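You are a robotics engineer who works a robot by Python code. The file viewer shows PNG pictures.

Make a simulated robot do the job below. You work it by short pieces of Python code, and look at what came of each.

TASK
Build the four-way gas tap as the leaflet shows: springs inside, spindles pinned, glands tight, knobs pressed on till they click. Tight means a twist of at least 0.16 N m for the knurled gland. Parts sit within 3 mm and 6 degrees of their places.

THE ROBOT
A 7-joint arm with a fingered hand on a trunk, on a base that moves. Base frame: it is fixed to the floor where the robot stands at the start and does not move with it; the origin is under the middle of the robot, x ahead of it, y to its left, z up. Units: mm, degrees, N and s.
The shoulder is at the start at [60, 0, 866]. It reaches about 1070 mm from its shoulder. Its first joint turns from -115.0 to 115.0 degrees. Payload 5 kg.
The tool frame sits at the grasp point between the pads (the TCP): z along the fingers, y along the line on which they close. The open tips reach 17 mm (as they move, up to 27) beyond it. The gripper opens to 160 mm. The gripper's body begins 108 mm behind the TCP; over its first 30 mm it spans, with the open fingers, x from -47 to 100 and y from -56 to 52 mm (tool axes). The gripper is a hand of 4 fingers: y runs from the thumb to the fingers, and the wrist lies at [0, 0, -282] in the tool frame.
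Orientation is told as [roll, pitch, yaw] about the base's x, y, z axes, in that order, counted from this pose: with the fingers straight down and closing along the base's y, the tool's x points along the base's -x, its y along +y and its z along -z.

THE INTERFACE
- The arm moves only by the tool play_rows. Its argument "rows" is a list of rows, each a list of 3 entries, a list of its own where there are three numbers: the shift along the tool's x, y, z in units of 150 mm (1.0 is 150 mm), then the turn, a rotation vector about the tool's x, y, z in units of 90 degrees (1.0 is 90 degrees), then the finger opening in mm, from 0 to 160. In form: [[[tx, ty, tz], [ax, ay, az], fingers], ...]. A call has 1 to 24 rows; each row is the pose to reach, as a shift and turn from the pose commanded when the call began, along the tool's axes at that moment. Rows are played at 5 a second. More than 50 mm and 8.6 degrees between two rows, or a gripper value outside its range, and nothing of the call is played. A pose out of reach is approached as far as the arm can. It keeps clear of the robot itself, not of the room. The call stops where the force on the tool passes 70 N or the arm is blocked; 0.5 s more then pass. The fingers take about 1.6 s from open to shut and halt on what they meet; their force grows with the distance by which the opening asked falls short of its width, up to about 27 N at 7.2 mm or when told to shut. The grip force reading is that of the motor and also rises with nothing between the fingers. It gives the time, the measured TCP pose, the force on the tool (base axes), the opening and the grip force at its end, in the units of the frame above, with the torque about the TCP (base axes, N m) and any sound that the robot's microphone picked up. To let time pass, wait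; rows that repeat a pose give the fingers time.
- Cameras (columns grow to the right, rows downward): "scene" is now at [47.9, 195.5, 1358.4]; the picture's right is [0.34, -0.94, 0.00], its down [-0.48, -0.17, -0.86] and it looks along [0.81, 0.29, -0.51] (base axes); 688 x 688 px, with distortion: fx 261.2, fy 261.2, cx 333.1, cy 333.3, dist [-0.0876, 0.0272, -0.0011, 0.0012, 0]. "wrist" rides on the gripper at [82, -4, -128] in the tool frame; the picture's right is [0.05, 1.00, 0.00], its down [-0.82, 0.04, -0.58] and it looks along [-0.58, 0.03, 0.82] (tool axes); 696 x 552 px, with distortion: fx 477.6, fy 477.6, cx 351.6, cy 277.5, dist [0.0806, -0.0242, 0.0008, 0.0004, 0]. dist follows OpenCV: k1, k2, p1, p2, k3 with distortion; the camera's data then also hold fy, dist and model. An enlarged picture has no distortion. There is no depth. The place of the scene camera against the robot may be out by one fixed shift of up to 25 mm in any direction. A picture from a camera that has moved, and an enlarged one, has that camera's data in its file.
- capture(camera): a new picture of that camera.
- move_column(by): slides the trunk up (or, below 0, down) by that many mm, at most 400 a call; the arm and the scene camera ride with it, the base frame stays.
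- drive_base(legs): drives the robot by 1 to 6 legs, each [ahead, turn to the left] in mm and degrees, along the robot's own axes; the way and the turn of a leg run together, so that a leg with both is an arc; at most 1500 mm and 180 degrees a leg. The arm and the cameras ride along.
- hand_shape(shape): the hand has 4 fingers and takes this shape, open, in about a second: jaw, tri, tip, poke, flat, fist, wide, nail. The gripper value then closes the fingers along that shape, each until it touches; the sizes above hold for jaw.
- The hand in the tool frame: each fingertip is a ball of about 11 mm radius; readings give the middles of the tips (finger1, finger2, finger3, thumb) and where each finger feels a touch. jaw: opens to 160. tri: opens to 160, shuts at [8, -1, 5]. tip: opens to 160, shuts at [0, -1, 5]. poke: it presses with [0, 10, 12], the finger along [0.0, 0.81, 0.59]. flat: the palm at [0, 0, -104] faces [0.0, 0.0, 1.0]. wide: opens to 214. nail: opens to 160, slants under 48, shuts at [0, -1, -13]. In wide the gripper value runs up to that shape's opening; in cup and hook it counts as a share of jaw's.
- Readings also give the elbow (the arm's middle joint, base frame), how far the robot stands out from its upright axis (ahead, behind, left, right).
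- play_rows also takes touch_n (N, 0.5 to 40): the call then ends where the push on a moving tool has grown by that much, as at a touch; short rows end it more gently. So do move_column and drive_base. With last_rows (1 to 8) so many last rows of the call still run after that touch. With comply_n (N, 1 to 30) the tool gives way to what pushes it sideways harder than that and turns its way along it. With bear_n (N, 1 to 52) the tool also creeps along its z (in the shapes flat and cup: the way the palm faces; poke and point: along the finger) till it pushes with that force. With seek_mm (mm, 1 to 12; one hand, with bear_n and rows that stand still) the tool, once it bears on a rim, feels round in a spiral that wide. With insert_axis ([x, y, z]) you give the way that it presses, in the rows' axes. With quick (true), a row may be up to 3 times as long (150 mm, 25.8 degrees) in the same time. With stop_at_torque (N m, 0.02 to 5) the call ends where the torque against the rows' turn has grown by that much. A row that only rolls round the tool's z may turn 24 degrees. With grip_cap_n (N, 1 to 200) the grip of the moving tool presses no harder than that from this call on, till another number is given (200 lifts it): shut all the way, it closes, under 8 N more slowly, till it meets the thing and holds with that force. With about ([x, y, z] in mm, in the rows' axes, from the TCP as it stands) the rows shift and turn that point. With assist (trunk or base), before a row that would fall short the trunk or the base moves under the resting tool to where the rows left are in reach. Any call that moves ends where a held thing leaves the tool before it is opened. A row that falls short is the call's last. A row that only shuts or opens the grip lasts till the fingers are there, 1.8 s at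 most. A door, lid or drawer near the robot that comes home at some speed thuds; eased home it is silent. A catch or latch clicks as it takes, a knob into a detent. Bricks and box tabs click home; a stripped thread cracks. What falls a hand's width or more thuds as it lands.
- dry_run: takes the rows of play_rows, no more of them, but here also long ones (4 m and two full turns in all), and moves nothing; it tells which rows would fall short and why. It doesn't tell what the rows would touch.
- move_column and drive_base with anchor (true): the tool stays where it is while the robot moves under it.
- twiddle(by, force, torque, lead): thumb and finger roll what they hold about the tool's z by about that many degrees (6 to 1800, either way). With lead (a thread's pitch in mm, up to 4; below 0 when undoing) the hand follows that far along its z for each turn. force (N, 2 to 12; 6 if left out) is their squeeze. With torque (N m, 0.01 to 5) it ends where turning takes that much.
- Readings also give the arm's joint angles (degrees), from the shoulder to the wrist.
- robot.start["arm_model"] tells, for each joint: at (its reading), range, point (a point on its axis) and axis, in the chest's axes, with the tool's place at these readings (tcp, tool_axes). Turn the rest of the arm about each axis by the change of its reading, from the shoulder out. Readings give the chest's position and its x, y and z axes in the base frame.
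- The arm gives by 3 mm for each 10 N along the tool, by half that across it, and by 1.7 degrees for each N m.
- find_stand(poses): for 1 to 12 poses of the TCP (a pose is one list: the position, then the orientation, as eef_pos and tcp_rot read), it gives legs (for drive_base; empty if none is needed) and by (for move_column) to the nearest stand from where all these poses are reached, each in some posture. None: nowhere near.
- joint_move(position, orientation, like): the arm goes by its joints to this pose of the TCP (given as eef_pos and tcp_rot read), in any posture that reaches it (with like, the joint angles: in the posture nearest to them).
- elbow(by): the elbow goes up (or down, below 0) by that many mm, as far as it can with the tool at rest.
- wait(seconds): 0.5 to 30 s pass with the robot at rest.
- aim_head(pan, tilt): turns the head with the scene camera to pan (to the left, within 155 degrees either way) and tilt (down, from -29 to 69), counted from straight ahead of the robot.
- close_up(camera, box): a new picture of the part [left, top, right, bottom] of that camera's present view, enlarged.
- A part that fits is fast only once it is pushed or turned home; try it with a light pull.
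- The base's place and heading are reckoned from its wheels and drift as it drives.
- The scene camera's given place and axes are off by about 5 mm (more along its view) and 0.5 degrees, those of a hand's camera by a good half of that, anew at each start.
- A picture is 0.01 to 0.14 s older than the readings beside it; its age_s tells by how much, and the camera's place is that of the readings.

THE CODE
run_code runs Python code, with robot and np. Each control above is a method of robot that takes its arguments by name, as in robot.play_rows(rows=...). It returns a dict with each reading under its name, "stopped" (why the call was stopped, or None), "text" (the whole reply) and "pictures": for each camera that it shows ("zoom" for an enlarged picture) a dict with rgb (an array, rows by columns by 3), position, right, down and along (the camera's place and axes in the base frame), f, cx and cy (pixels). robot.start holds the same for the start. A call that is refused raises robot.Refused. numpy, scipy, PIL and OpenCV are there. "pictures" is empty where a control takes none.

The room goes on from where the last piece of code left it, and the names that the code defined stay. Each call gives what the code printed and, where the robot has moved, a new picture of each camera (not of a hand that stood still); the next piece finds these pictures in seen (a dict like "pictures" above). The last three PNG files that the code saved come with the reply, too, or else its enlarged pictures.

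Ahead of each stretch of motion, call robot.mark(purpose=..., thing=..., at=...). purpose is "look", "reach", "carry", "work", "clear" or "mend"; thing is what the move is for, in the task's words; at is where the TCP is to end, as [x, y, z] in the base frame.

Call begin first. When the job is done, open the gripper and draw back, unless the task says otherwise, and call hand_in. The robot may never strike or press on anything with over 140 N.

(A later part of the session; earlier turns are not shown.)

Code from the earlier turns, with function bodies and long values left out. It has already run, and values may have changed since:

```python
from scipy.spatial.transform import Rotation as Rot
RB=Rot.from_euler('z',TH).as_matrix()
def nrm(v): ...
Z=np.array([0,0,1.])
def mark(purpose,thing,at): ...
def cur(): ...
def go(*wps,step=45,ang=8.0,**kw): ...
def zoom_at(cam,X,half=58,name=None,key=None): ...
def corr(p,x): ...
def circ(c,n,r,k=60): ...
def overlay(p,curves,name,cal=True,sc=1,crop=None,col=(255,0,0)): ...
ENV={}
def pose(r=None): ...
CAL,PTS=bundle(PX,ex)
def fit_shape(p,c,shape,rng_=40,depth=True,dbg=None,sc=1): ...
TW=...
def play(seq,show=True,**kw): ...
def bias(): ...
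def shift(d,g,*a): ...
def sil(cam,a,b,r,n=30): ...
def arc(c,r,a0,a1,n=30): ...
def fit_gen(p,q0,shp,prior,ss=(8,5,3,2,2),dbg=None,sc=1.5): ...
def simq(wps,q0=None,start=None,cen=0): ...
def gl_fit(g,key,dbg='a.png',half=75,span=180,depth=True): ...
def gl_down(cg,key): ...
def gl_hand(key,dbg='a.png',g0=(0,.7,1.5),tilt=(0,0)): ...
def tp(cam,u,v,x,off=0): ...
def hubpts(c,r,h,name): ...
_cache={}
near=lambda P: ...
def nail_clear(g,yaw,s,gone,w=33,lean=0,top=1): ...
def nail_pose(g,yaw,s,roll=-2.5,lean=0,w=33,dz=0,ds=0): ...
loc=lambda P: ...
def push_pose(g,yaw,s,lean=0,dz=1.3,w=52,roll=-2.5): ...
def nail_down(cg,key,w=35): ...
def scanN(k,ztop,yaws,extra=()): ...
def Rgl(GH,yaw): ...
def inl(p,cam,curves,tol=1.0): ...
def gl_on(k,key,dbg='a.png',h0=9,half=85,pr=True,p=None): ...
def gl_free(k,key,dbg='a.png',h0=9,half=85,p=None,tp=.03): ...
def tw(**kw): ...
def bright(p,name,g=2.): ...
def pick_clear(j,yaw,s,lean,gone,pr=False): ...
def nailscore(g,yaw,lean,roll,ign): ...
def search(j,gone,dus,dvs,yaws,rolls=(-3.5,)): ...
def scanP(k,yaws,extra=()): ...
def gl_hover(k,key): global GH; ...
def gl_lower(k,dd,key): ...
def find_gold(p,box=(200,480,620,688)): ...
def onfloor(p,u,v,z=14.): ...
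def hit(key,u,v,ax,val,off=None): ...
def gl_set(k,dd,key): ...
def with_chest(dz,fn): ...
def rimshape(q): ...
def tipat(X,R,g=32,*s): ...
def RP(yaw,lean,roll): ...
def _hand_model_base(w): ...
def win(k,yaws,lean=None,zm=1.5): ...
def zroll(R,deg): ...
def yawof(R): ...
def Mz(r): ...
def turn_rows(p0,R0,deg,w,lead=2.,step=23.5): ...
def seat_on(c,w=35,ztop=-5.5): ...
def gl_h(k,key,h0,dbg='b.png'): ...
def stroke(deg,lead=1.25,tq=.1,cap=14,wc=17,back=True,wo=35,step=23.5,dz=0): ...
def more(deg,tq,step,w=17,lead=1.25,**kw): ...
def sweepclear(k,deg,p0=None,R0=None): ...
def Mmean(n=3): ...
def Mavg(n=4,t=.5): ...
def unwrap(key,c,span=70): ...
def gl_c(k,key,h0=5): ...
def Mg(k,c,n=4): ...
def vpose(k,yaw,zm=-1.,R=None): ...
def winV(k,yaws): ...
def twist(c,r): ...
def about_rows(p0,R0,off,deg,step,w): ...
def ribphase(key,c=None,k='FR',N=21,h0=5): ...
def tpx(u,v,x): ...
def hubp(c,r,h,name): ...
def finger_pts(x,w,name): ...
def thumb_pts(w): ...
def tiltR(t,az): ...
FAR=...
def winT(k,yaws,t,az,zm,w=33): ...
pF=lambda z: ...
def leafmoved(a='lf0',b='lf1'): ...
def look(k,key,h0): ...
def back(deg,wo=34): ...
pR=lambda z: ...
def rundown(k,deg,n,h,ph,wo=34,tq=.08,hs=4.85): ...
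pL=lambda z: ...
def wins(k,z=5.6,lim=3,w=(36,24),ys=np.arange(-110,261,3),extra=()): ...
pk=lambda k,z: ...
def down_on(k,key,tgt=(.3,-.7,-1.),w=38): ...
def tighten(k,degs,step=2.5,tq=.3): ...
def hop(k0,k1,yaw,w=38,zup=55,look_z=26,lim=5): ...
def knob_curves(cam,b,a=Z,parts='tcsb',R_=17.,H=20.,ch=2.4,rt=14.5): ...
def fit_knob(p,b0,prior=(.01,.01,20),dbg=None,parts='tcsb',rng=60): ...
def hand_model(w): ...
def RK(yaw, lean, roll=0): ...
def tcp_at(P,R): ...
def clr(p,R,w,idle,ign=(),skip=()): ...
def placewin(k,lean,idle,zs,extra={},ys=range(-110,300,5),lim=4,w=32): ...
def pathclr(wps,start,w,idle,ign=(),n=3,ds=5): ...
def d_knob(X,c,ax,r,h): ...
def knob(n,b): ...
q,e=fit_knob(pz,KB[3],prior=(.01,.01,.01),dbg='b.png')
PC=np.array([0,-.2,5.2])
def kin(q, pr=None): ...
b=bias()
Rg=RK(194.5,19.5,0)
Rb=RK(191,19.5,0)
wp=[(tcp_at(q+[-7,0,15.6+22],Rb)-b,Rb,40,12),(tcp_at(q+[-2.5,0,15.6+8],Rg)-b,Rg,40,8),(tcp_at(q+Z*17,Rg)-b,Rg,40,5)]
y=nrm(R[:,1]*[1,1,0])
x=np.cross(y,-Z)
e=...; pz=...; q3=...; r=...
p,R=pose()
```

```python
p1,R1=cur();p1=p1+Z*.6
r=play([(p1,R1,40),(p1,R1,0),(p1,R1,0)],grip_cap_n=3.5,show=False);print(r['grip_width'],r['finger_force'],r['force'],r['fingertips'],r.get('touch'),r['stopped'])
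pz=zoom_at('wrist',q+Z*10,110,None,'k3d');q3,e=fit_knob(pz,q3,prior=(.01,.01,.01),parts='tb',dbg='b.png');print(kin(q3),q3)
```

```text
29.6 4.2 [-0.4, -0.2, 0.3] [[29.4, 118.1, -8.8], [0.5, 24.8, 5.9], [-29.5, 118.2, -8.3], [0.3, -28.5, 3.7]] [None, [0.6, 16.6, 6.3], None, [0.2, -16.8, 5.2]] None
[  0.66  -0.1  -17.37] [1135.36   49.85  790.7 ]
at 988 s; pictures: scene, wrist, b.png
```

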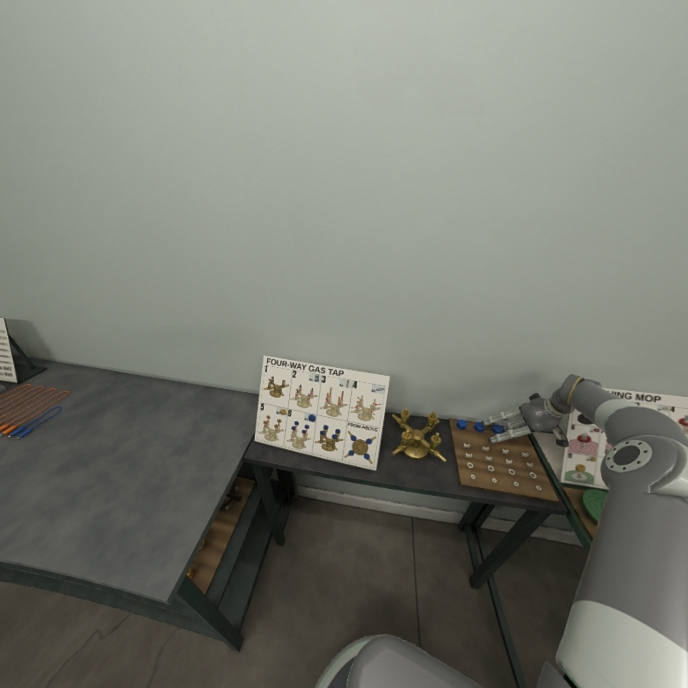

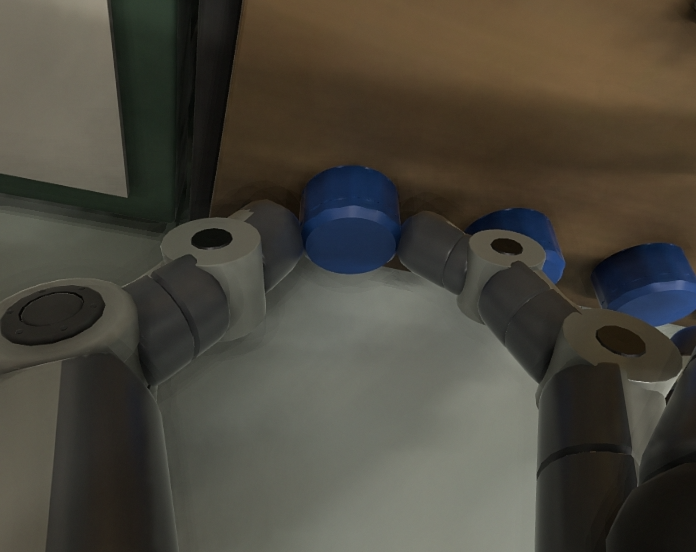

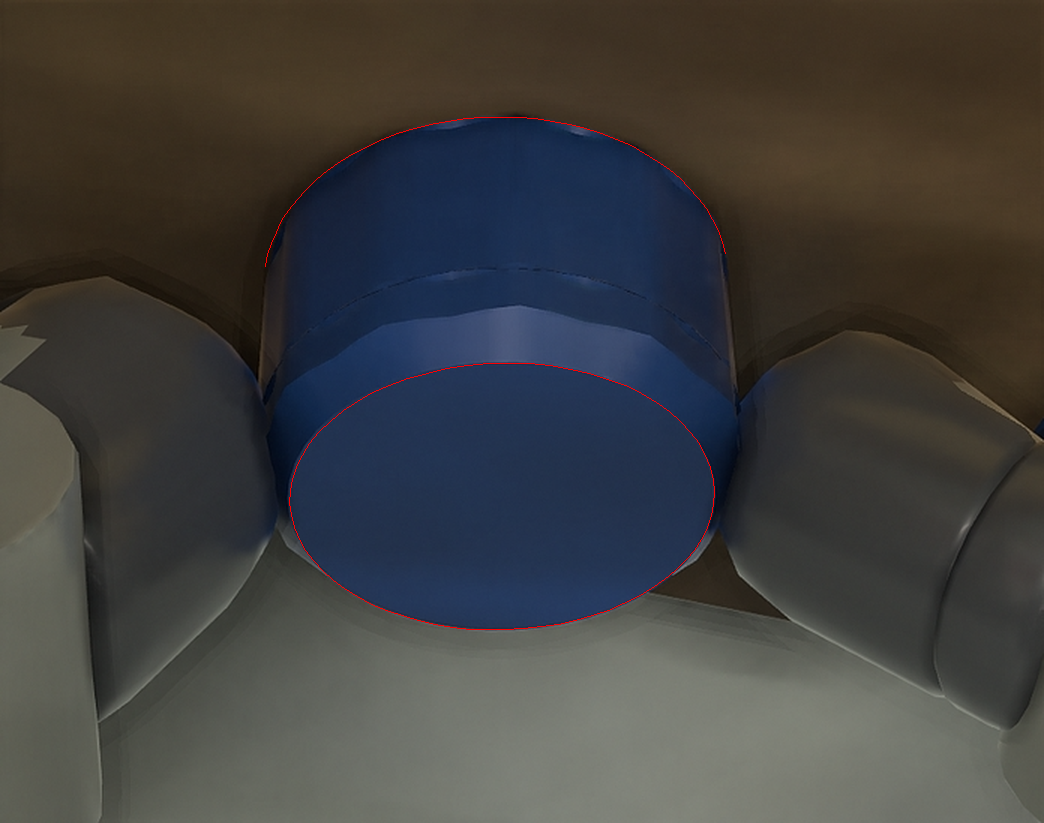

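```python
def inhand(key,b0=None,a0=None,dbg='b.png',parts='tb',half=110):
    p,R=pose()
    if b0 is None: b0=p+R@KH[0];a0=R@KH[1]
    pz=zoom_at('wrist',b0+a0*10,half,None,key);cam=corr(pz,CAL);p,R=pz['tcp']
    e1=nrm(np.cross(R[:,1],a0));e2=np.cross(a0,e1)
    def geo(q): 
        a=nrm(a0+(e1*q[3]+e2*q[4])/57.3);return b0+a0*17+q[:3]-a*17,a
    q_,e=fit_gen(pz,np.zeros(5),lambda q:knob_curves(cam,*geo(q),parts),[.02,.02,.02,.02,.02],ss=(14,10,6,3,2,2),dbg=dbg)
    b,a=geo(q_);print('knob foot',b.round(2),'axis',(a*57.3).round(1)[:2],'| in tool',(R.T@(b-p)).round(2),(R.T@a).round(3),'moved',q_.round(1),'res',round(e,2))
    return R.T@(b-p),R.T@a
KH=inhand('k3e',q3,Z,dbg=None)
ENV.pop('knob3')
p1,R1=cur()
wp=[(p1+[-1,.5,8],R1,0,5),(p1+[-6,5,24],RK(191,19.5),0,10),(p1+[-16,22,50],RK(190,19.5),0,15)]
print(pathclr(wp,(p1,R1),32,110,[],4))
mark('carry','knob',tcp_at(TW['FR']+Z*33,RK(225,19.5)))
r=go(*wp);print(r['fingertips'],r.get('touch'))
KH2=inhand('k3g')
```

```text
knob foot [1135.45   50.    790.63] axis [-0.1 -0.7] | in tool [ 6.35 -0.78 21.45] [-0.33  0.02 -0.94] moved [ 0.  -0.  -0.1 -0.3 -0.6] res 0.27
[(3.1, 'mop', 'palm'), (6.6, 'knob2', 'f2'), (7.7, 'board', 'f1nail'), (7.7, 'knob1', 'f3nail')]
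t=989.7 pinch=[1119.8    72.59  857.99] z=[ 0.33  0.08 -0.94] x=[-0.93 -0.16 -0.33] err=[ 0.31  2.1  -0.02] F=[ 0.34  0.73 -0.2 ] w=29.6 gf=3.5
   | touch: [-, [1.7, 15.9, 7.3], -, [-0.2, -17.9, 5.1]]
[[30.3, 108.1, -2.6], [0.5, 24.8, 5.9], [-30.7, 107.9, -2.7], [0.3, -28.5, 3.7]] [None, [1.7, 15.9, 7.3], None, [-0.2, -17.9, 5.1]]
knob foot [1119.12   73.01  840.58] axis [-0.1 -0.8] | in tool [ 6.37 -0.8  21.43] [-0.33  0.02 -0.94] moved [-0. -0.  0. -0. -0.] res 0.27
at 990 s; pictures: scene, wrist, b.png
```

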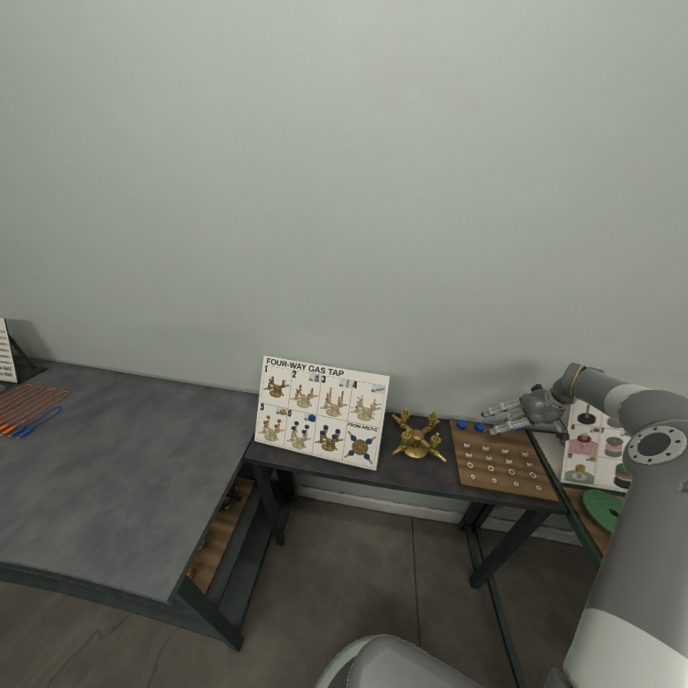

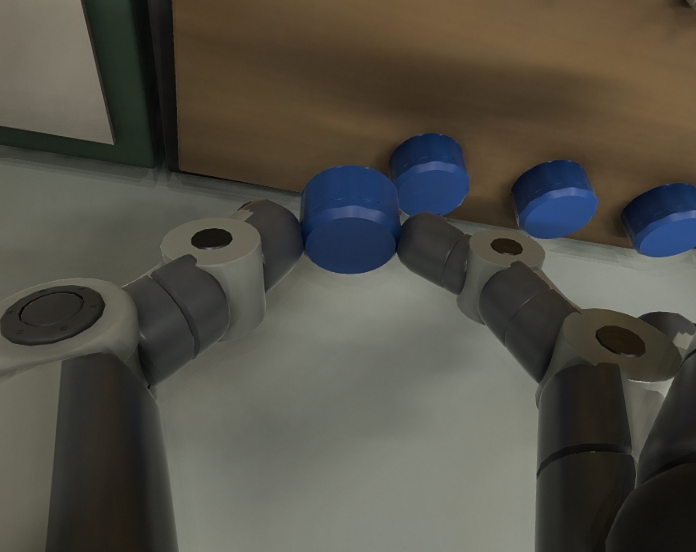

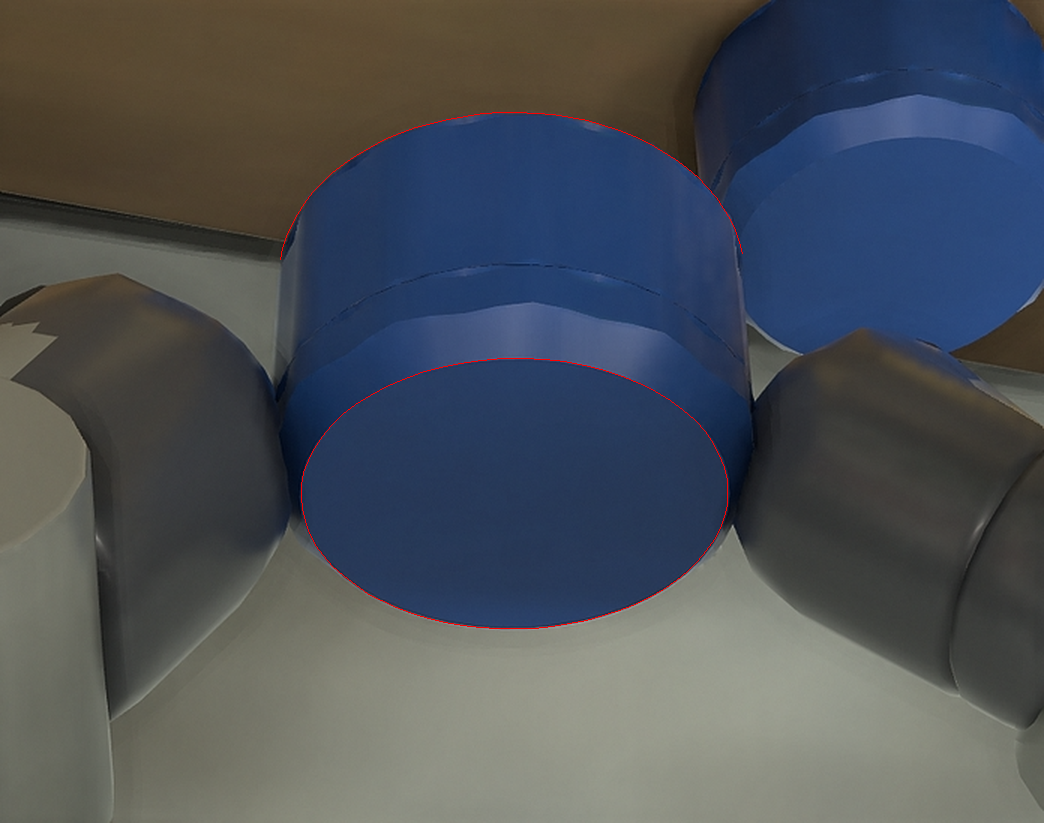

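```python
KH=KH2
def Rfor(yaw,lean=19.5):
    R=RK(yaw,lean);a=R@KH[1];v=np.cross(a,Z);return Rot.from_rotvec(v/np.linalg.norm(v)*np.arcsin(np.linalg.norm(v))).as_matrix()@R
def foot_at(X,R): return np.array(X,float)-R@KH[0]
Rq=Rfor(228);p1,R1=cur();b=bias()*[1,1,0]
wp=[(np.array([1085,130,925]),RK(200,19.5),0,35),(np.array([1030,250,975]),RK(218,19.5),0,35),(foot_at(TW['FR']+[6,-30,29.5+40],Rq)-b,Rq,0,30),(foot_at(TW['FR']+Z*(29.5+27),Rq)-b,Rq,0,15)]
print(pathclr(wp,(p1,R1),32,95,[],4),simq(wp)[0][-1].round())
r=go(*wp,grip_cap_n=7);print(r['fingertips'],r.get('touch'))
KH=inhand('k3h',dbg=None)
def spin(k,key,dbg='b.png',half=100):
    p=zoom_at('wrist',TW[k]+Z*16,half,None,key);cam=corr(p,CAL)
    vd=nrm(TW[k]-cam['position']);az=np.degrees(np.arctan2(-vd[1],-vd[0]))
    gs=lambda c:[arc(c,14.3,az-140,az+140,80),arc(c,6.72,az-115,az+115,50),arc(c-Z*11.8,14.25,az-40,az+40)]
    cg,u,e1,s=fit_shape(p,TW[k]+Z*4.9,gs,60)
    sp=lambda c:[circ(c,Z,3.7,40),arc(c-Z*1.2,5,az-80,az+80)]+sil(cam,c-Z*2,c-Z*14,5)
    cs,u,e2,s=fit_shape(p,cg+Z*24.6,sp,25,depth=False)
    d=cs-cam['position'];cs=cam['position']+d*(cg[2]+24.6-cam['position'][2])/d[2]
    if dbg: overlay(p,gs(cg)+sp(cs),dbg,sc=1.5)
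    P,R=p['tcp'];f=P+R@KH[0];print('gland-TW',(cg-TW[k]).round(2),round(e1,2),'spindle top-gland',(cs-cg).round(2),round(e2,2),'| spindle top - knob foot',(cs-f).round(2))
    return cg,cs,f
cg,cs,f=spin('FR','sFR0')
```

```text
[(26.9, 'wall', 'box'), (27.2, 'mop', 'palm'), (35.2, 'SFR', 'f2nail'), (35.2, 'knob2', 'f2nail')] [  35.   26.   41.  104.  -14.   54. -160.]
t=993.0 pinch=[988.03 366.13 960.79] z=[ 0.22  0.25 -0.94] x=[-0.63 -0.7  -0.34] err=[-0.66  1.21  2.26] F=[ 0.04 -0.54  0.3 ] w=29.2 gf=7.0
   | touch: [-, [1.8, 15.6, 7.2], -, [0.7, -17.5, 4.4]]
[[29.5, 95.1, 4.7], [0.1, 24.2, 5.1], [-29.4, 94.9, 4.2], [0.3, -28.5, 3.7]] [None, [1.8, 15.6, 7.2], None, [0.7, -17.5, 4.4]]
knob foot [987.58 365.88 943.48] axis [-0.8  0. ] | in tool [ 6.28 -0.94 21.33] [-0.33  0.04 -0.94] moved [-0.   0.1  0.1 -0.1  0.6] res 0.31
gland-TW [-0.24  0.88  6.28] 0.24 spindle top-gland [ 0.7   0.14 24.6 ] 0.49 | spindle top - knob foot [  1.18   1.84 -28.01]
at 993 s; pictures: scene, wrist, b.png
```

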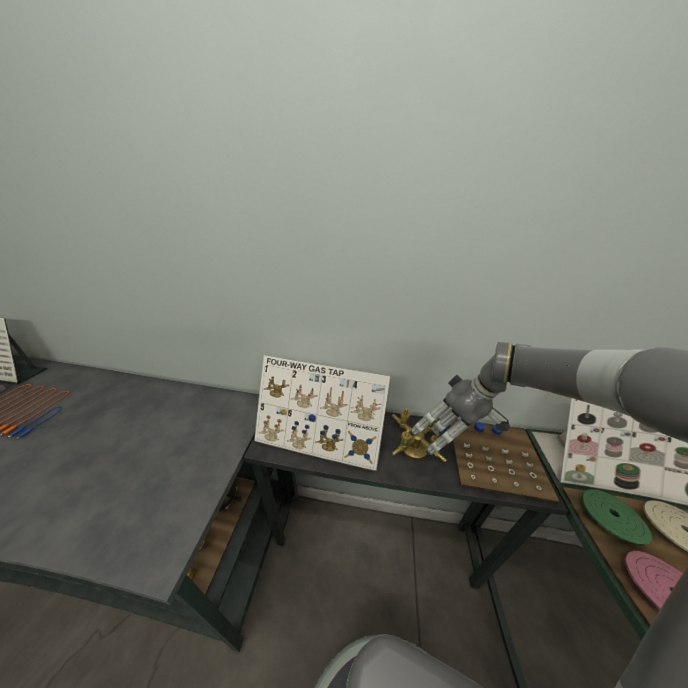

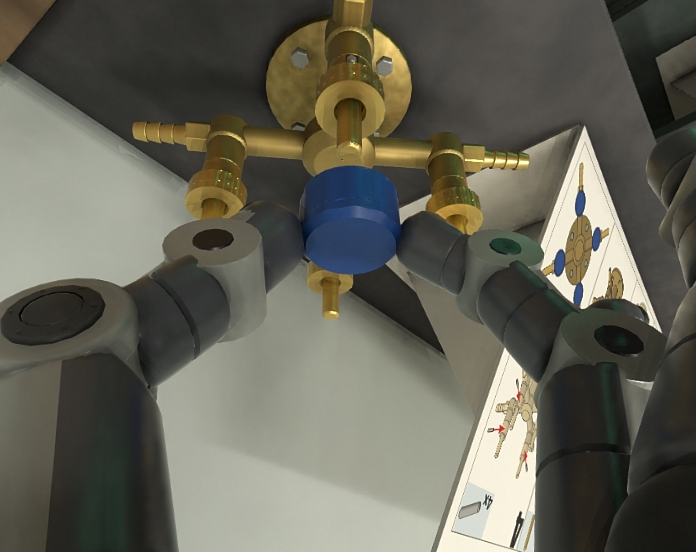

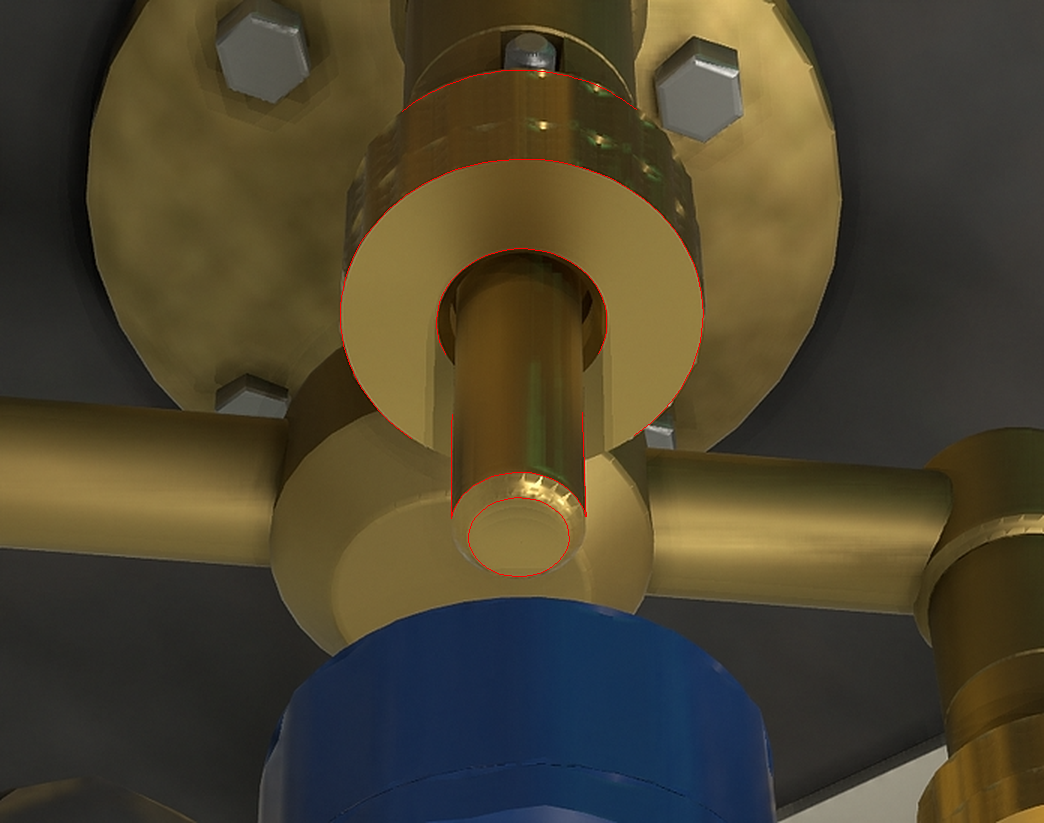

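```python
SO={'FR':cs-cg}
def align(k,key,dbg='b.png',half=100):
    p=zoom_at('wrist',TW[k]+Z*16,half,None,key);cam=corr(p,CAL)
    vd=nrm(TW[k]-cam['position']);az=np.degrees(np.arctan2(-vd[1],-vd[0]))
    P,R=p['tcp'];f=P+R@KH[0];gap=f[2]-TW[k][2]-4.9;A=130 if gap>26 else 100 if gap>20 else 75
    gs=lambda c:[arc(c,14.3,az-A,az+A,80),arc(c-Z*11.8,14.25,az-40,az+40)]+([arc(c,6.72,az-100,az+100,50)] if gap>22 else [])
    cg,u,e1,s=fit_shape(p,TW[k]+Z*4.9,gs,50)
    if dbg: overlay(p,gs(cg)+knob_curves(cam,f,R@KH[1],'b'),dbg,sc=1.5)
    print('gland-TW',(cg-TW[k]).round(2),round(e1,2),'| spindle top - knob foot',(cg+SO[k]-f).round(2),'| foot over gland',round(f[2]-cg[2],2));return cg+SO[k]-f
d=cs-f
r=go(shift(d+Z*12,0,12),shift(d+Z*4,0,8))
KH=inhand('k3i',dbg=None);d=align('FR','sFR1')
```

```text
t=994.0 pinch=[990.06 367.34 935.22] z=[ 0.22  0.26 -0.94] x=[-0.63 -0.7  -0.34] err=[0.21 0.56 0.7 ] F=[0.32 0.   0.9 ] w=29.2 gf=7.1
   | touch: [-, [0.6, 16.3, 6.8], -, [0.2, -17.1, 4.9]]
knob foot [989.54 367.09 917.93] axis [-0.7 -0.1] | in tool [ 6.3  -0.95 21.31] [-0.33  0.04 -0.94] moved [-0. -0.  0. -0.  0.] res 0.3
gland-TW [-0.53 -0.08  4.89] 0.24 | spindle top - knob foot [-1.07 -0.33 -3.84] | foot over gland 28.44
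at 994 s; pictures: scene, wrist, b.png
```

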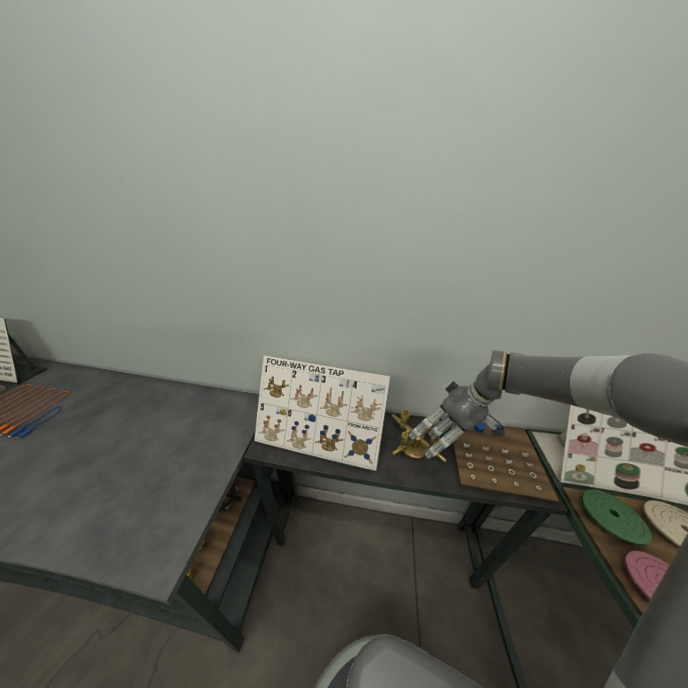

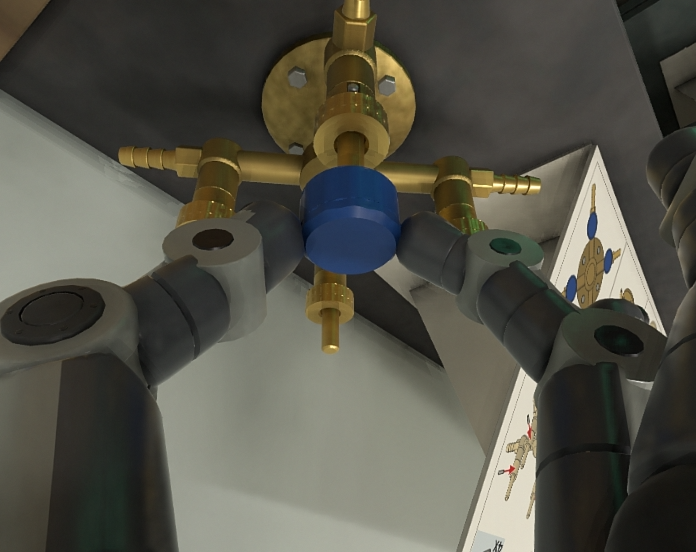

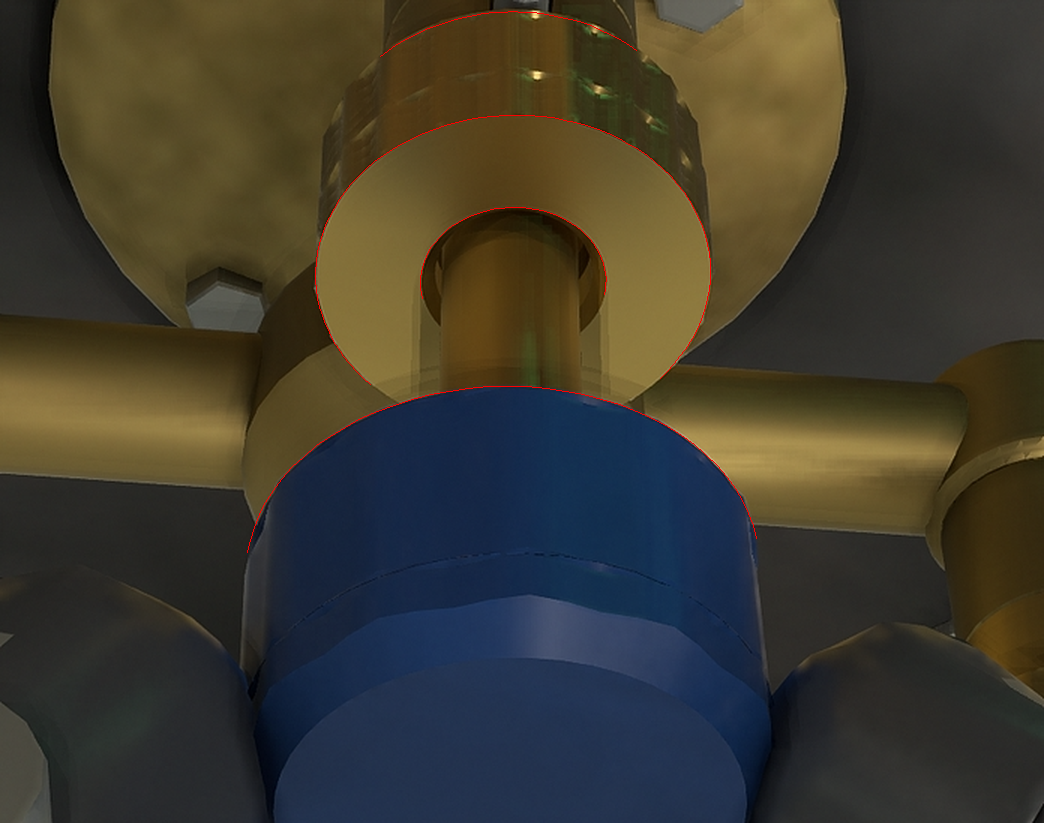

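```python
r=go(shift(d+Z*2,0,1.5),shift(d-Z*13,0,1.5),touch_n=2.5);print(r.get('heard'))
KH=inhand('k3j',dbg=None);d=align('FR','sFR2')
```

```text
t=996.7 pinch=[990.22 369.25 918.81] z=[ 0.22  0.26 -0.94] x=[-0.63 -0.7  -0.34] err=[1.45 2.8  1.14] F=[0.82 0.26 0.8 ] w=29.2 gf=7.5
   | touch: [-, [1.1, 16.5, 7.1], -, [-0.9, -17.2, 4.6]]
None
knob foot [989.61 368.96 901.65] axis [-0.4 -0. ] | in tool [ 6.35 -0.92 21.16] [-0.33  0.03 -0.94] moved [-0.  -0.   0.1  0.2 -0.1] res 0.26
gland-TW [0.18 0.79 6.59] 0.47 | spindle top - knob foot [-0.43 -1.33 14.14] | foot over gland 10.46
at 997 s; pictures: scene, wrist, b.png
```

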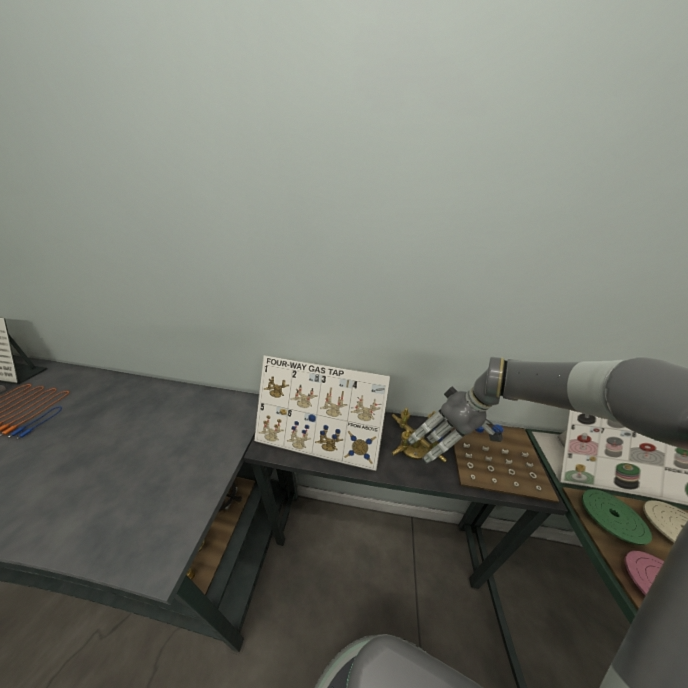

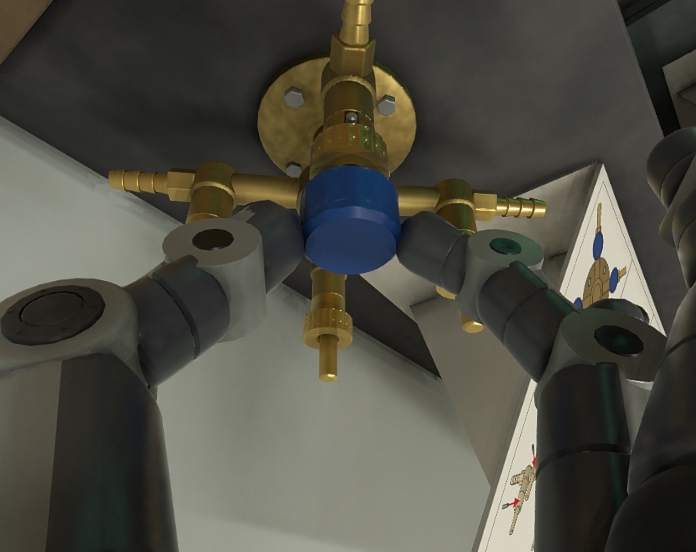

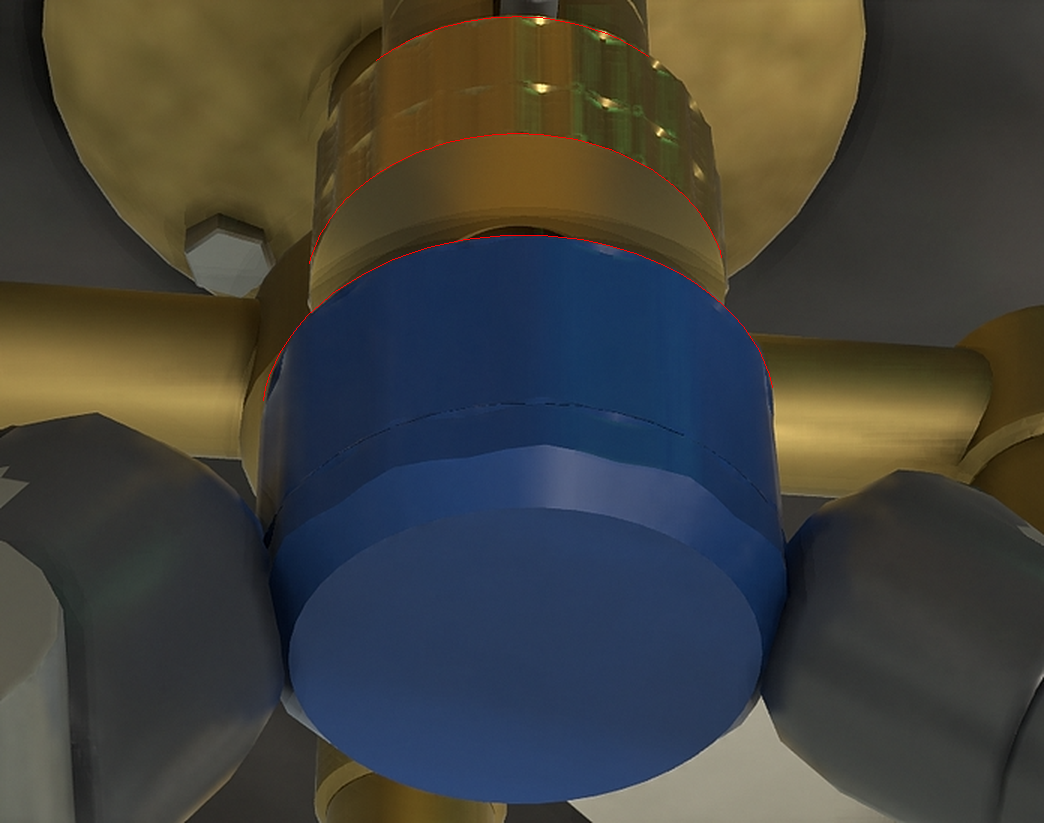

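```python
mark('work','knob: press it on till it clicks',cur()[0]-Z*3)
p1,R1=cur()
r=play([(p1,R1,0),(p1,R1,0)],grip_cap_n=200,show=False);print(r['finger_force'],r['force'],r.get('heard'))
r=go(shift(-Z*7,0,1.),touch_n=14);print(r.get('heard'),r['text'][-300:])
KH=inhand('k3k',dbg=None);d=align('FR','sFR3')
```

```text
26.7 [-0.1, 0.2, 0.1] None
t=999.0 pinch=[989.86 368.26 917.06] z=[ 0.22  0.26 -0.94] x=[-0.63 -0.7  -0.34] err=[1.07 1.81 6.38] F=[ 1.77 -0.05 12.2 ] w=28.1 gf=26.9
   | touch: [-, [1.2, 15.9, 6.2], -, [0.1, -16.8, 4.2]]
   | heard: snap
snap , -40.0]
trunk travel left (down, up): [-680.0, 310.0]
robot x, y, heading: [220.7, 492.1, 8.8]
stands out: [695.0, 302.0, 345.0, 345.0]
chest position: [218.4, 492.5, 1070.8]
chest axes: [[0.9882, 0.1534, 0.0005], [-0.1534, 0.9882, 0.0], [-0.0005, 0.0, 1.0]]
head pan, tilt: [19.8, 30.9]
heard: snap
knob foot [988.98 367.84 900.88] axis [-0.1 -0.3] | in tool [ 6.31 -0.71 20.13] [-0.33  0.02 -0.94] moved [-0.2 -0.2  1.   0.2 -0.6] res 0.26
gland-TW [0.15 0.53 5.68] 0.24 | spindle top - knob foot [ 0.17 -0.47 13.99] | foot over gland 10.61
at 999 s; pictures: scene, wrist, b.png
```

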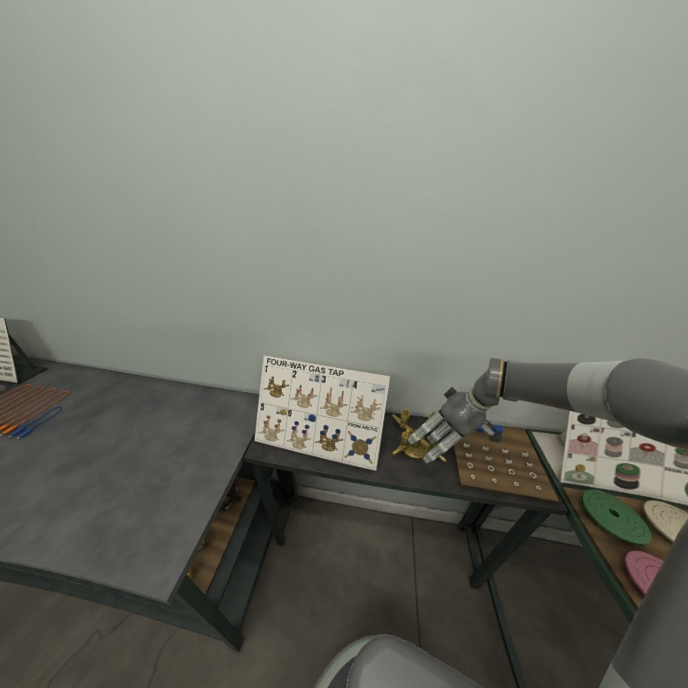

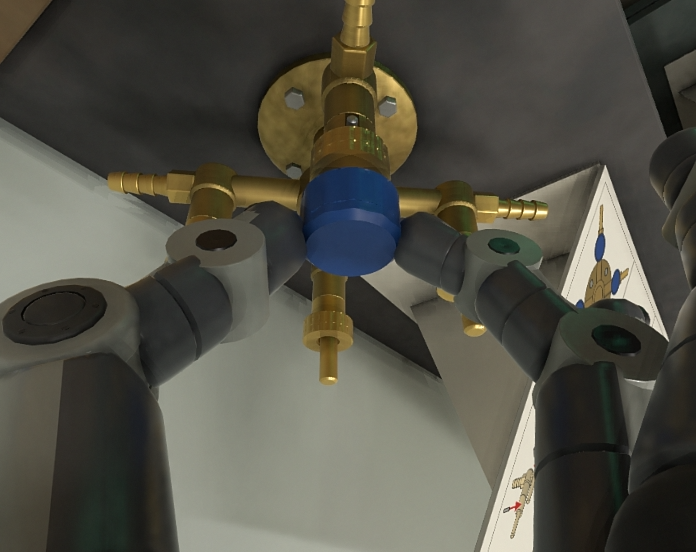

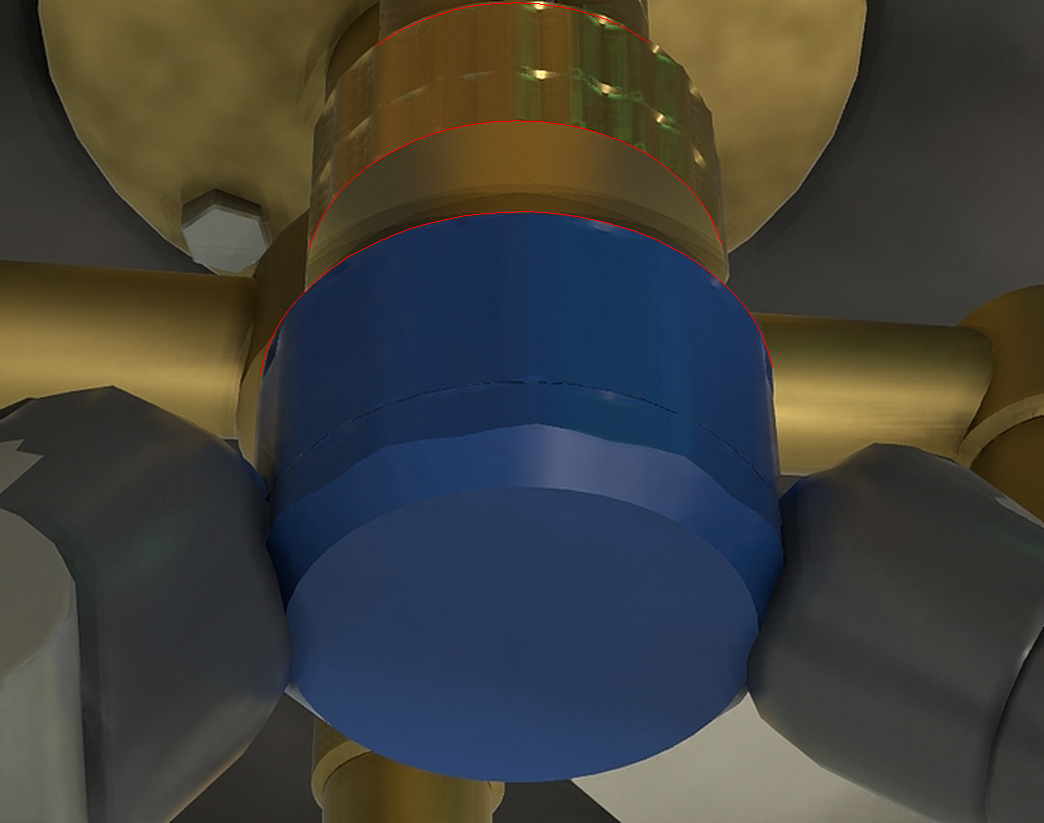

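```python
mark('work','knob: light pull to check that it holds',cur()[0]+Z*8)
r=go(shift(Z*5.5,0,2.75),show=False);print(r['force'])
r=go(shift(Z*4.5,0,.75),touch_n=4);print(r.get('heard'))
KH=inhand('k3l',dbg=None);d=align('FR','sFR4')
```

```text
[1.1, 3.0, 0.3]
t=1001.1 pinch=[989.94 367.83 917.7 ] z=[ 0.22  0.26 -0.94] x=[-0.63 -0.7  -0.34] err=[ 1.16  1.38 -2.98] F=[ 1.41  1.12 -0.5 ] w=28.3 gf=27.5
   | touch: [-, [1.3, 16.0, 5.7], -, [0.4, -17.2, 4.7]]
   | stopped in row 5: the force on the tool changed by as much as was asked; the commanded pose now lies on the row's line, as far along as the tool got
None
knob foot [989.12 367.39 900.74] axis [-0.2 -0.4] | in tool [ 6.54 -0.86 20.88] [-0.33  0.03 -0.94] moved [ 0.  -0.1 -0.8 -0.2  0.2] res 0.27
gland-TW [0.35 0.18 5.41] 0.29 | spindle top - knob foot [ 0.23 -0.37 13.87] | foot over gland 10.73
at 1001 s; pictures: scene, wrist, b.png
```

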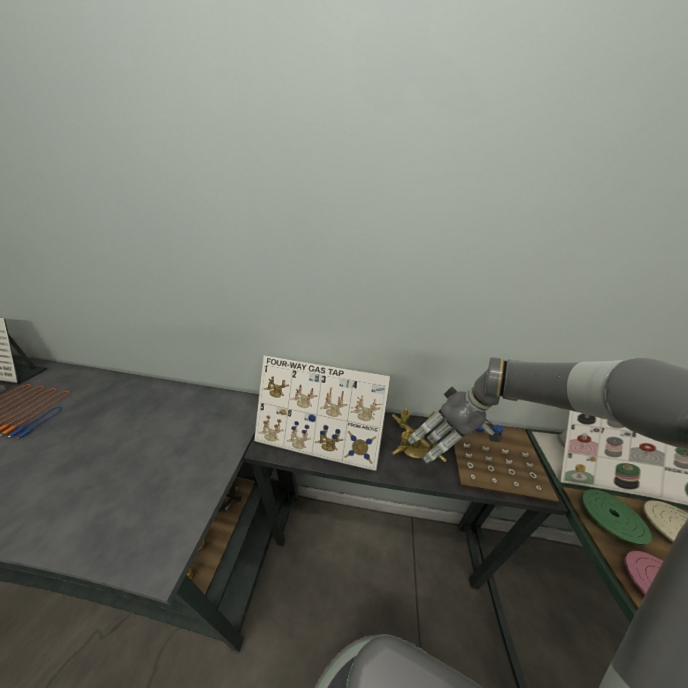

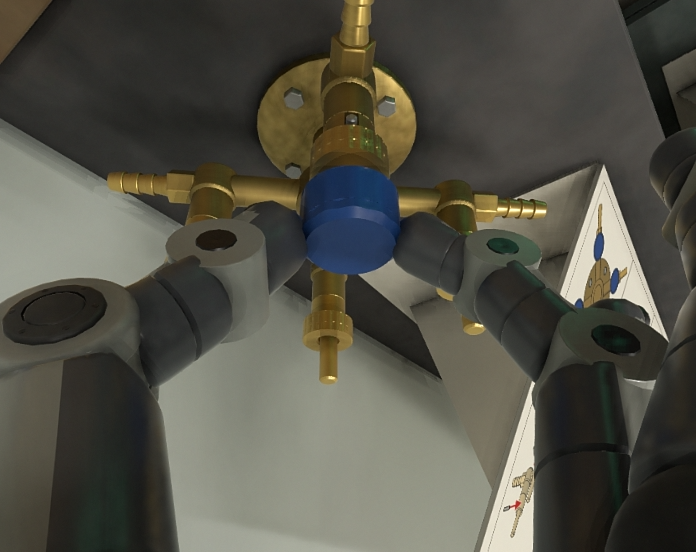

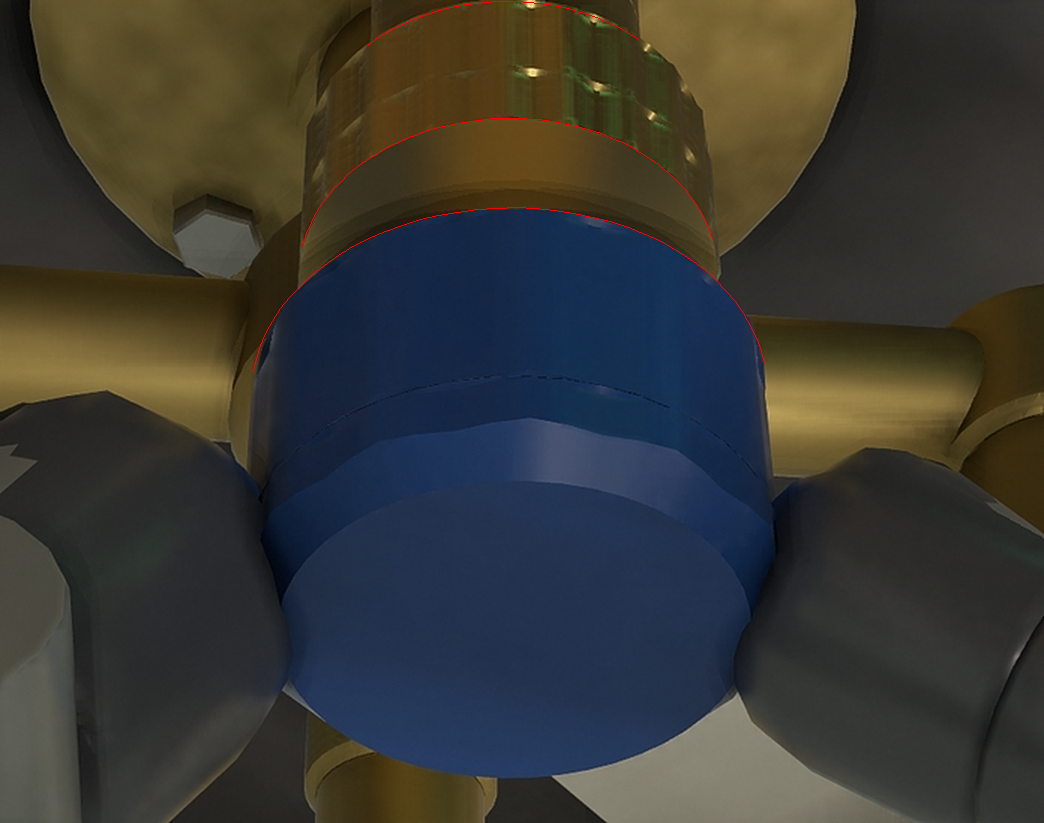

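```python
knob('KFR',TW['FR']+Z*15.6)
_t=thumb_pts
def thumb_pts(w):
    S=_t(w);tt=np.array([0,-12.8-w/2,4.]);return S+[(tt+[s,-4.5,13.3],1.5,'thumbnail') for s in(-7,7)]
for k_ in [k for k in _cache if isinstance(k,tuple) and k[0] in('v2','v3')]: _cache.pop(k_)
for lean,roll in((19.5,0),(19.5,2.5),(24,0)):
  print('lean',lean,'roll',roll)
  for y in range(228,270,3):
    R=RK(y,lean,roll);ig_=FAR+['SRL','GRL','towRL','pinRL']
    print('  ',y,[min(clr(tcp_at(TW['RL']+Z*z,R),R,30,idle,ig_)[0] for z in zs) for idle,zs in((95,(33,31.5)),(103,(33,31.5)),(110,(50,40,33)),(125,(55,40,33)))])
```

```text
lean 19.5 roll 0
   228 [(-5.7, 'leaflet', 'f3'), (-12.3, 'leaflet', 'f3'), (-9.7, 'leaflet', 'f3'), (5.0, 'leaflet', 'f3')]
   231 [(-7.5, 'leaflet', 'f3'), (-13.1, 'leaflet', 'f3'), (-5.8, 'leaflet', 'f3'), (8.4, 'leaflet', 'f3')]
   234 [(-9.5, 'leaflet', 'f3'), (-10.6, 'leaflet', 'f3'), (-2.1, 'leaflet', 'f3'), (12.0, 'leaflet', 'f3')]
   237 [(-10.9, 'leaflet', 'f3'), (-7.2, 'leaflet', 'f3'), (1.2, 'leaflet', 'f3'), (15.8, 'leaflet', 'f3')]
   240 [(-9.2, 'leaflet', 'f3'), (-4.0, 'leaflet', 'f3'), (4.5, 'leaflet', 'f3'), (19.7, 'leaflet', 'f3')]
   243 [(-5.1, 'leaflet', 'f3'), (-0.1, 'leaflet', 'f3'), (8.0, 'leaflet', 'f3'), (23.8, 'leaflet', 'f3')]
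   246 [(-5.2, 'SFL', 'f1'), (2.5, 'SFL', 'f1'), (10.5, 'SFL', 'f1'), (26.7, 'SFL', 'f1')]
   249 [(-6.5, 'SFL', 'f1'), (1.2, 'SFL', 'f1'), (9.4, 'SFL', 'f1'), (26.1, 'SFL', 'f1')]
   252 [(-6.9, 'SFL', 'f1'), (1.2, 'SFL', 'f1'), (9.3, 'SFL', 'f1'), (26.1, 'SFL', 'f1')]
   255 [(-5.3, 'SFL', 'f1'), (2.0, 'SFL', 'f1'), (9.8, 'SFL', 'f1'), (26.7, 'SFL', 'f1')]
   258 [(-2.1, 'SFL', 'f1'), (3.9, 'SFL', 'f1'), (11.2, 'SFL', 'f1'), (25.7, 'wall', 'thumbbig')]
   261 [(1.5, 'SFL', 'f1'), (6.8, 'SFL', 'f1'), (13.4, 'SFL', 'f1'), (24.8, 'wall', 'thumbbig')]
   264 [(5.4, 'SFL', 'f1'), (10.3, 'SFL', 'f1'), (16.2, 'SFL', 'f1'), (24.1, 'wall', 'thumbbig')]
   267 [(9.6, 'SFL', 'f1'), (14.1, 'SFL', 'f1'), (19.5, 'SFL', 'f1'), (23.6, 'wall', 'thumbbig')]
lean 19.5 roll 2.5
   228 [(-6.7, 'leaflet', 'f3'), (-13.2, 'leaflet', 'f3'), (-7.1, 'leaflet', 'f3'), (6.3, 'leaflet', 'f3')]
   231 [(-8.6, 'leaflet', 'f3'), (-11.7, 'leaflet', 'f3'), (-3.4, 'leaflet', 'f3'), (10.0, 'leaflet', 'f3')]
   234 [(-10.8, 'leaflet', 'f3'), (-8.2, 'leaflet', 'f3'), (-0.2, 'leaflet', 'f3'), (13.6, 'leaflet', 'f3')]
   237 [(-11.7, 'leaflet', 'f3'), (-4.8, 'leaflet', 'f3'), (3.2, 'leaflet', 'f3'), (17.5, 'leaflet', 'f3')]
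   240 [(-7.7, 'leaflet', 'f3'), (-1.6, 'leaflet', 'f3'), (6.8, 'leaflet', 'f3'), (21.5, 'leaflet', 'f3')]
   243 [(-3.0, 'leaflet', 'f3'), (2.6, 'leaflet', 'f3'), (10.5, 'leaflet', 'f3'), (25.6, 'leaflet', 'f3')]
   246 [(-3.6, 'SFL', 'f1'), (4.5, 'SFL', 'f1'), (12.6, 'SFL', 'f1'), (28.8, 'wall', 'thumbbig')]
   249 [(-5.4, 'SFL', 'f1'), (3.2, 'SFL', 'f1'), (11.7, 'SFL', 'f1'), (27.1, 'wall', 'thumbbig')]
   252 [(-5.4, 'SFL', 'f1'), (2.9, 'SFL', 'f1'), (11.4, 'SFL', 'f1'), (25.6, 'wall', 'thumbbig')]
   255 [(-3.6, 'SFL', 'f1'), (3.9, 'SFL', 'f1'), (12.1, 'SFL', 'f1'), (24.3, 'wall', 'thumbbig')]
   258 [(-0.9, 'SFL', 'f1'), (5.9, 'SFL', 'f1'), (13.6, 'SFL', 'f1'), (23.2, 'wall', 'thumbbig')]
   261 [(2.6, 'SFL', 'f1'), (8.4, 'SFL', 'f1'), (15.6, 'SFL', 'f1'), (22.3, 'wall', 'thumbbig')]
   264 [(6.6, 'SFL', 'f1'), (11.7, 'SFL', 'f1'), (18.2, 'SFL', 'f1'), (21.7, 'wall', 'thumbbig')]
   267 [(10.8, 'SFL', 'f1'), (15.4, 'SFL', 'f1'), (19.8, 'wall', 'wrist'), (19.8, 'wall', 'wrist')]
lean 24 roll 0
   228 [(-7.0, 'leaflet', 'f3'), (-13.0, 'leaflet', 'f3'), (-7.8, 'leaflet', 'f3'), (8.1, 'leaflet', 'f3')]
   231 [(-8.5, 'leaflet', 'f3'), (-12.5, 'leaflet', 'f3'), (-4.0, 'leaflet', 'f3'), (11.5, 'leaflet', 'f3')]
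   234 [(-10.3, 'leaflet', 'f3'), (-9.0, 'leaflet', 'f3'), (-0.4, 'leaflet', 'f3'), (15.0, 'leaflet', 'f3')]
   237 [(-12.0, 'leaflet', 'f3'), (-5.6, 'leaflet', 'f3'), (3.0, 'leaflet', 'f3'), (18.7, 'leaflet', 'f3')]
   240 [(-8.2, 'leaflet', 'f3'), (-2.4, 'leaflet', 'f3'), (6.2, 'leaflet', 'f3'), (22.6, 'leaflet', 'f3')]
   243 [(-3.8, 'SFL', 'f1'), (1.8, 'leaflet', 'f3'), (9.7, 'leaflet', 'f3'), (25.3, 'SFL', 'f1')]
   246 [(-6.6, 'SFL', 'f1'), (1.0, 'SFL', 'f1'), (8.7, 'SFL', 'f1'), (24.5, 'SFL', 'f1')]
   249 [(-8.4, 'SFL', 'f1'), (-0.3, 'SFL', 'f1'), (7.9, 'SFL', 'f1'), (24.2, 'SFL', 'f1')]
   252 [(-7.8, 'SFL', 'f1'), (-0.2, 'SFL', 'f1'), (7.8, 'SFL', 'f1'), (24.5, 'SFL', 'f1')]
   255 [(-5.4, 'SFL', 'f1'), (1.3, 'SFL', 'f1'), (8.8, 'SFL', 'f1'), (25.4, 'SFL', 'f1')]
   258 [(-2.4, 'SFL', 'f1'), (3.5, 'SFL', 'f1'), (10.5, 'SFL', 'f1'), (26.6, 'wall', 'thumbbig')]
   261 [(0.9, 'SFL', 'f1'), (6.4, 'SFL', 'f1'), (12.8, 'SFL', 'f1'), (25.5, 'wall', 'thumbbig')]
   264 [(4.8, 'SFL', 'f1'), (10.0, 'SFL', 'f1'), (15.7, 'SFL', 'f1'), (24.6, 'wall', 'thumbbig')]
   267 [(9.0, 'SFL', 'f1'), (13.8, 'SFL', 'f1'), (19.2, 'SFL', 'f1'), (23.9, 'wall', 'thumbbig')]
at 1001 s; pictures: none, as the robot has not moved
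```

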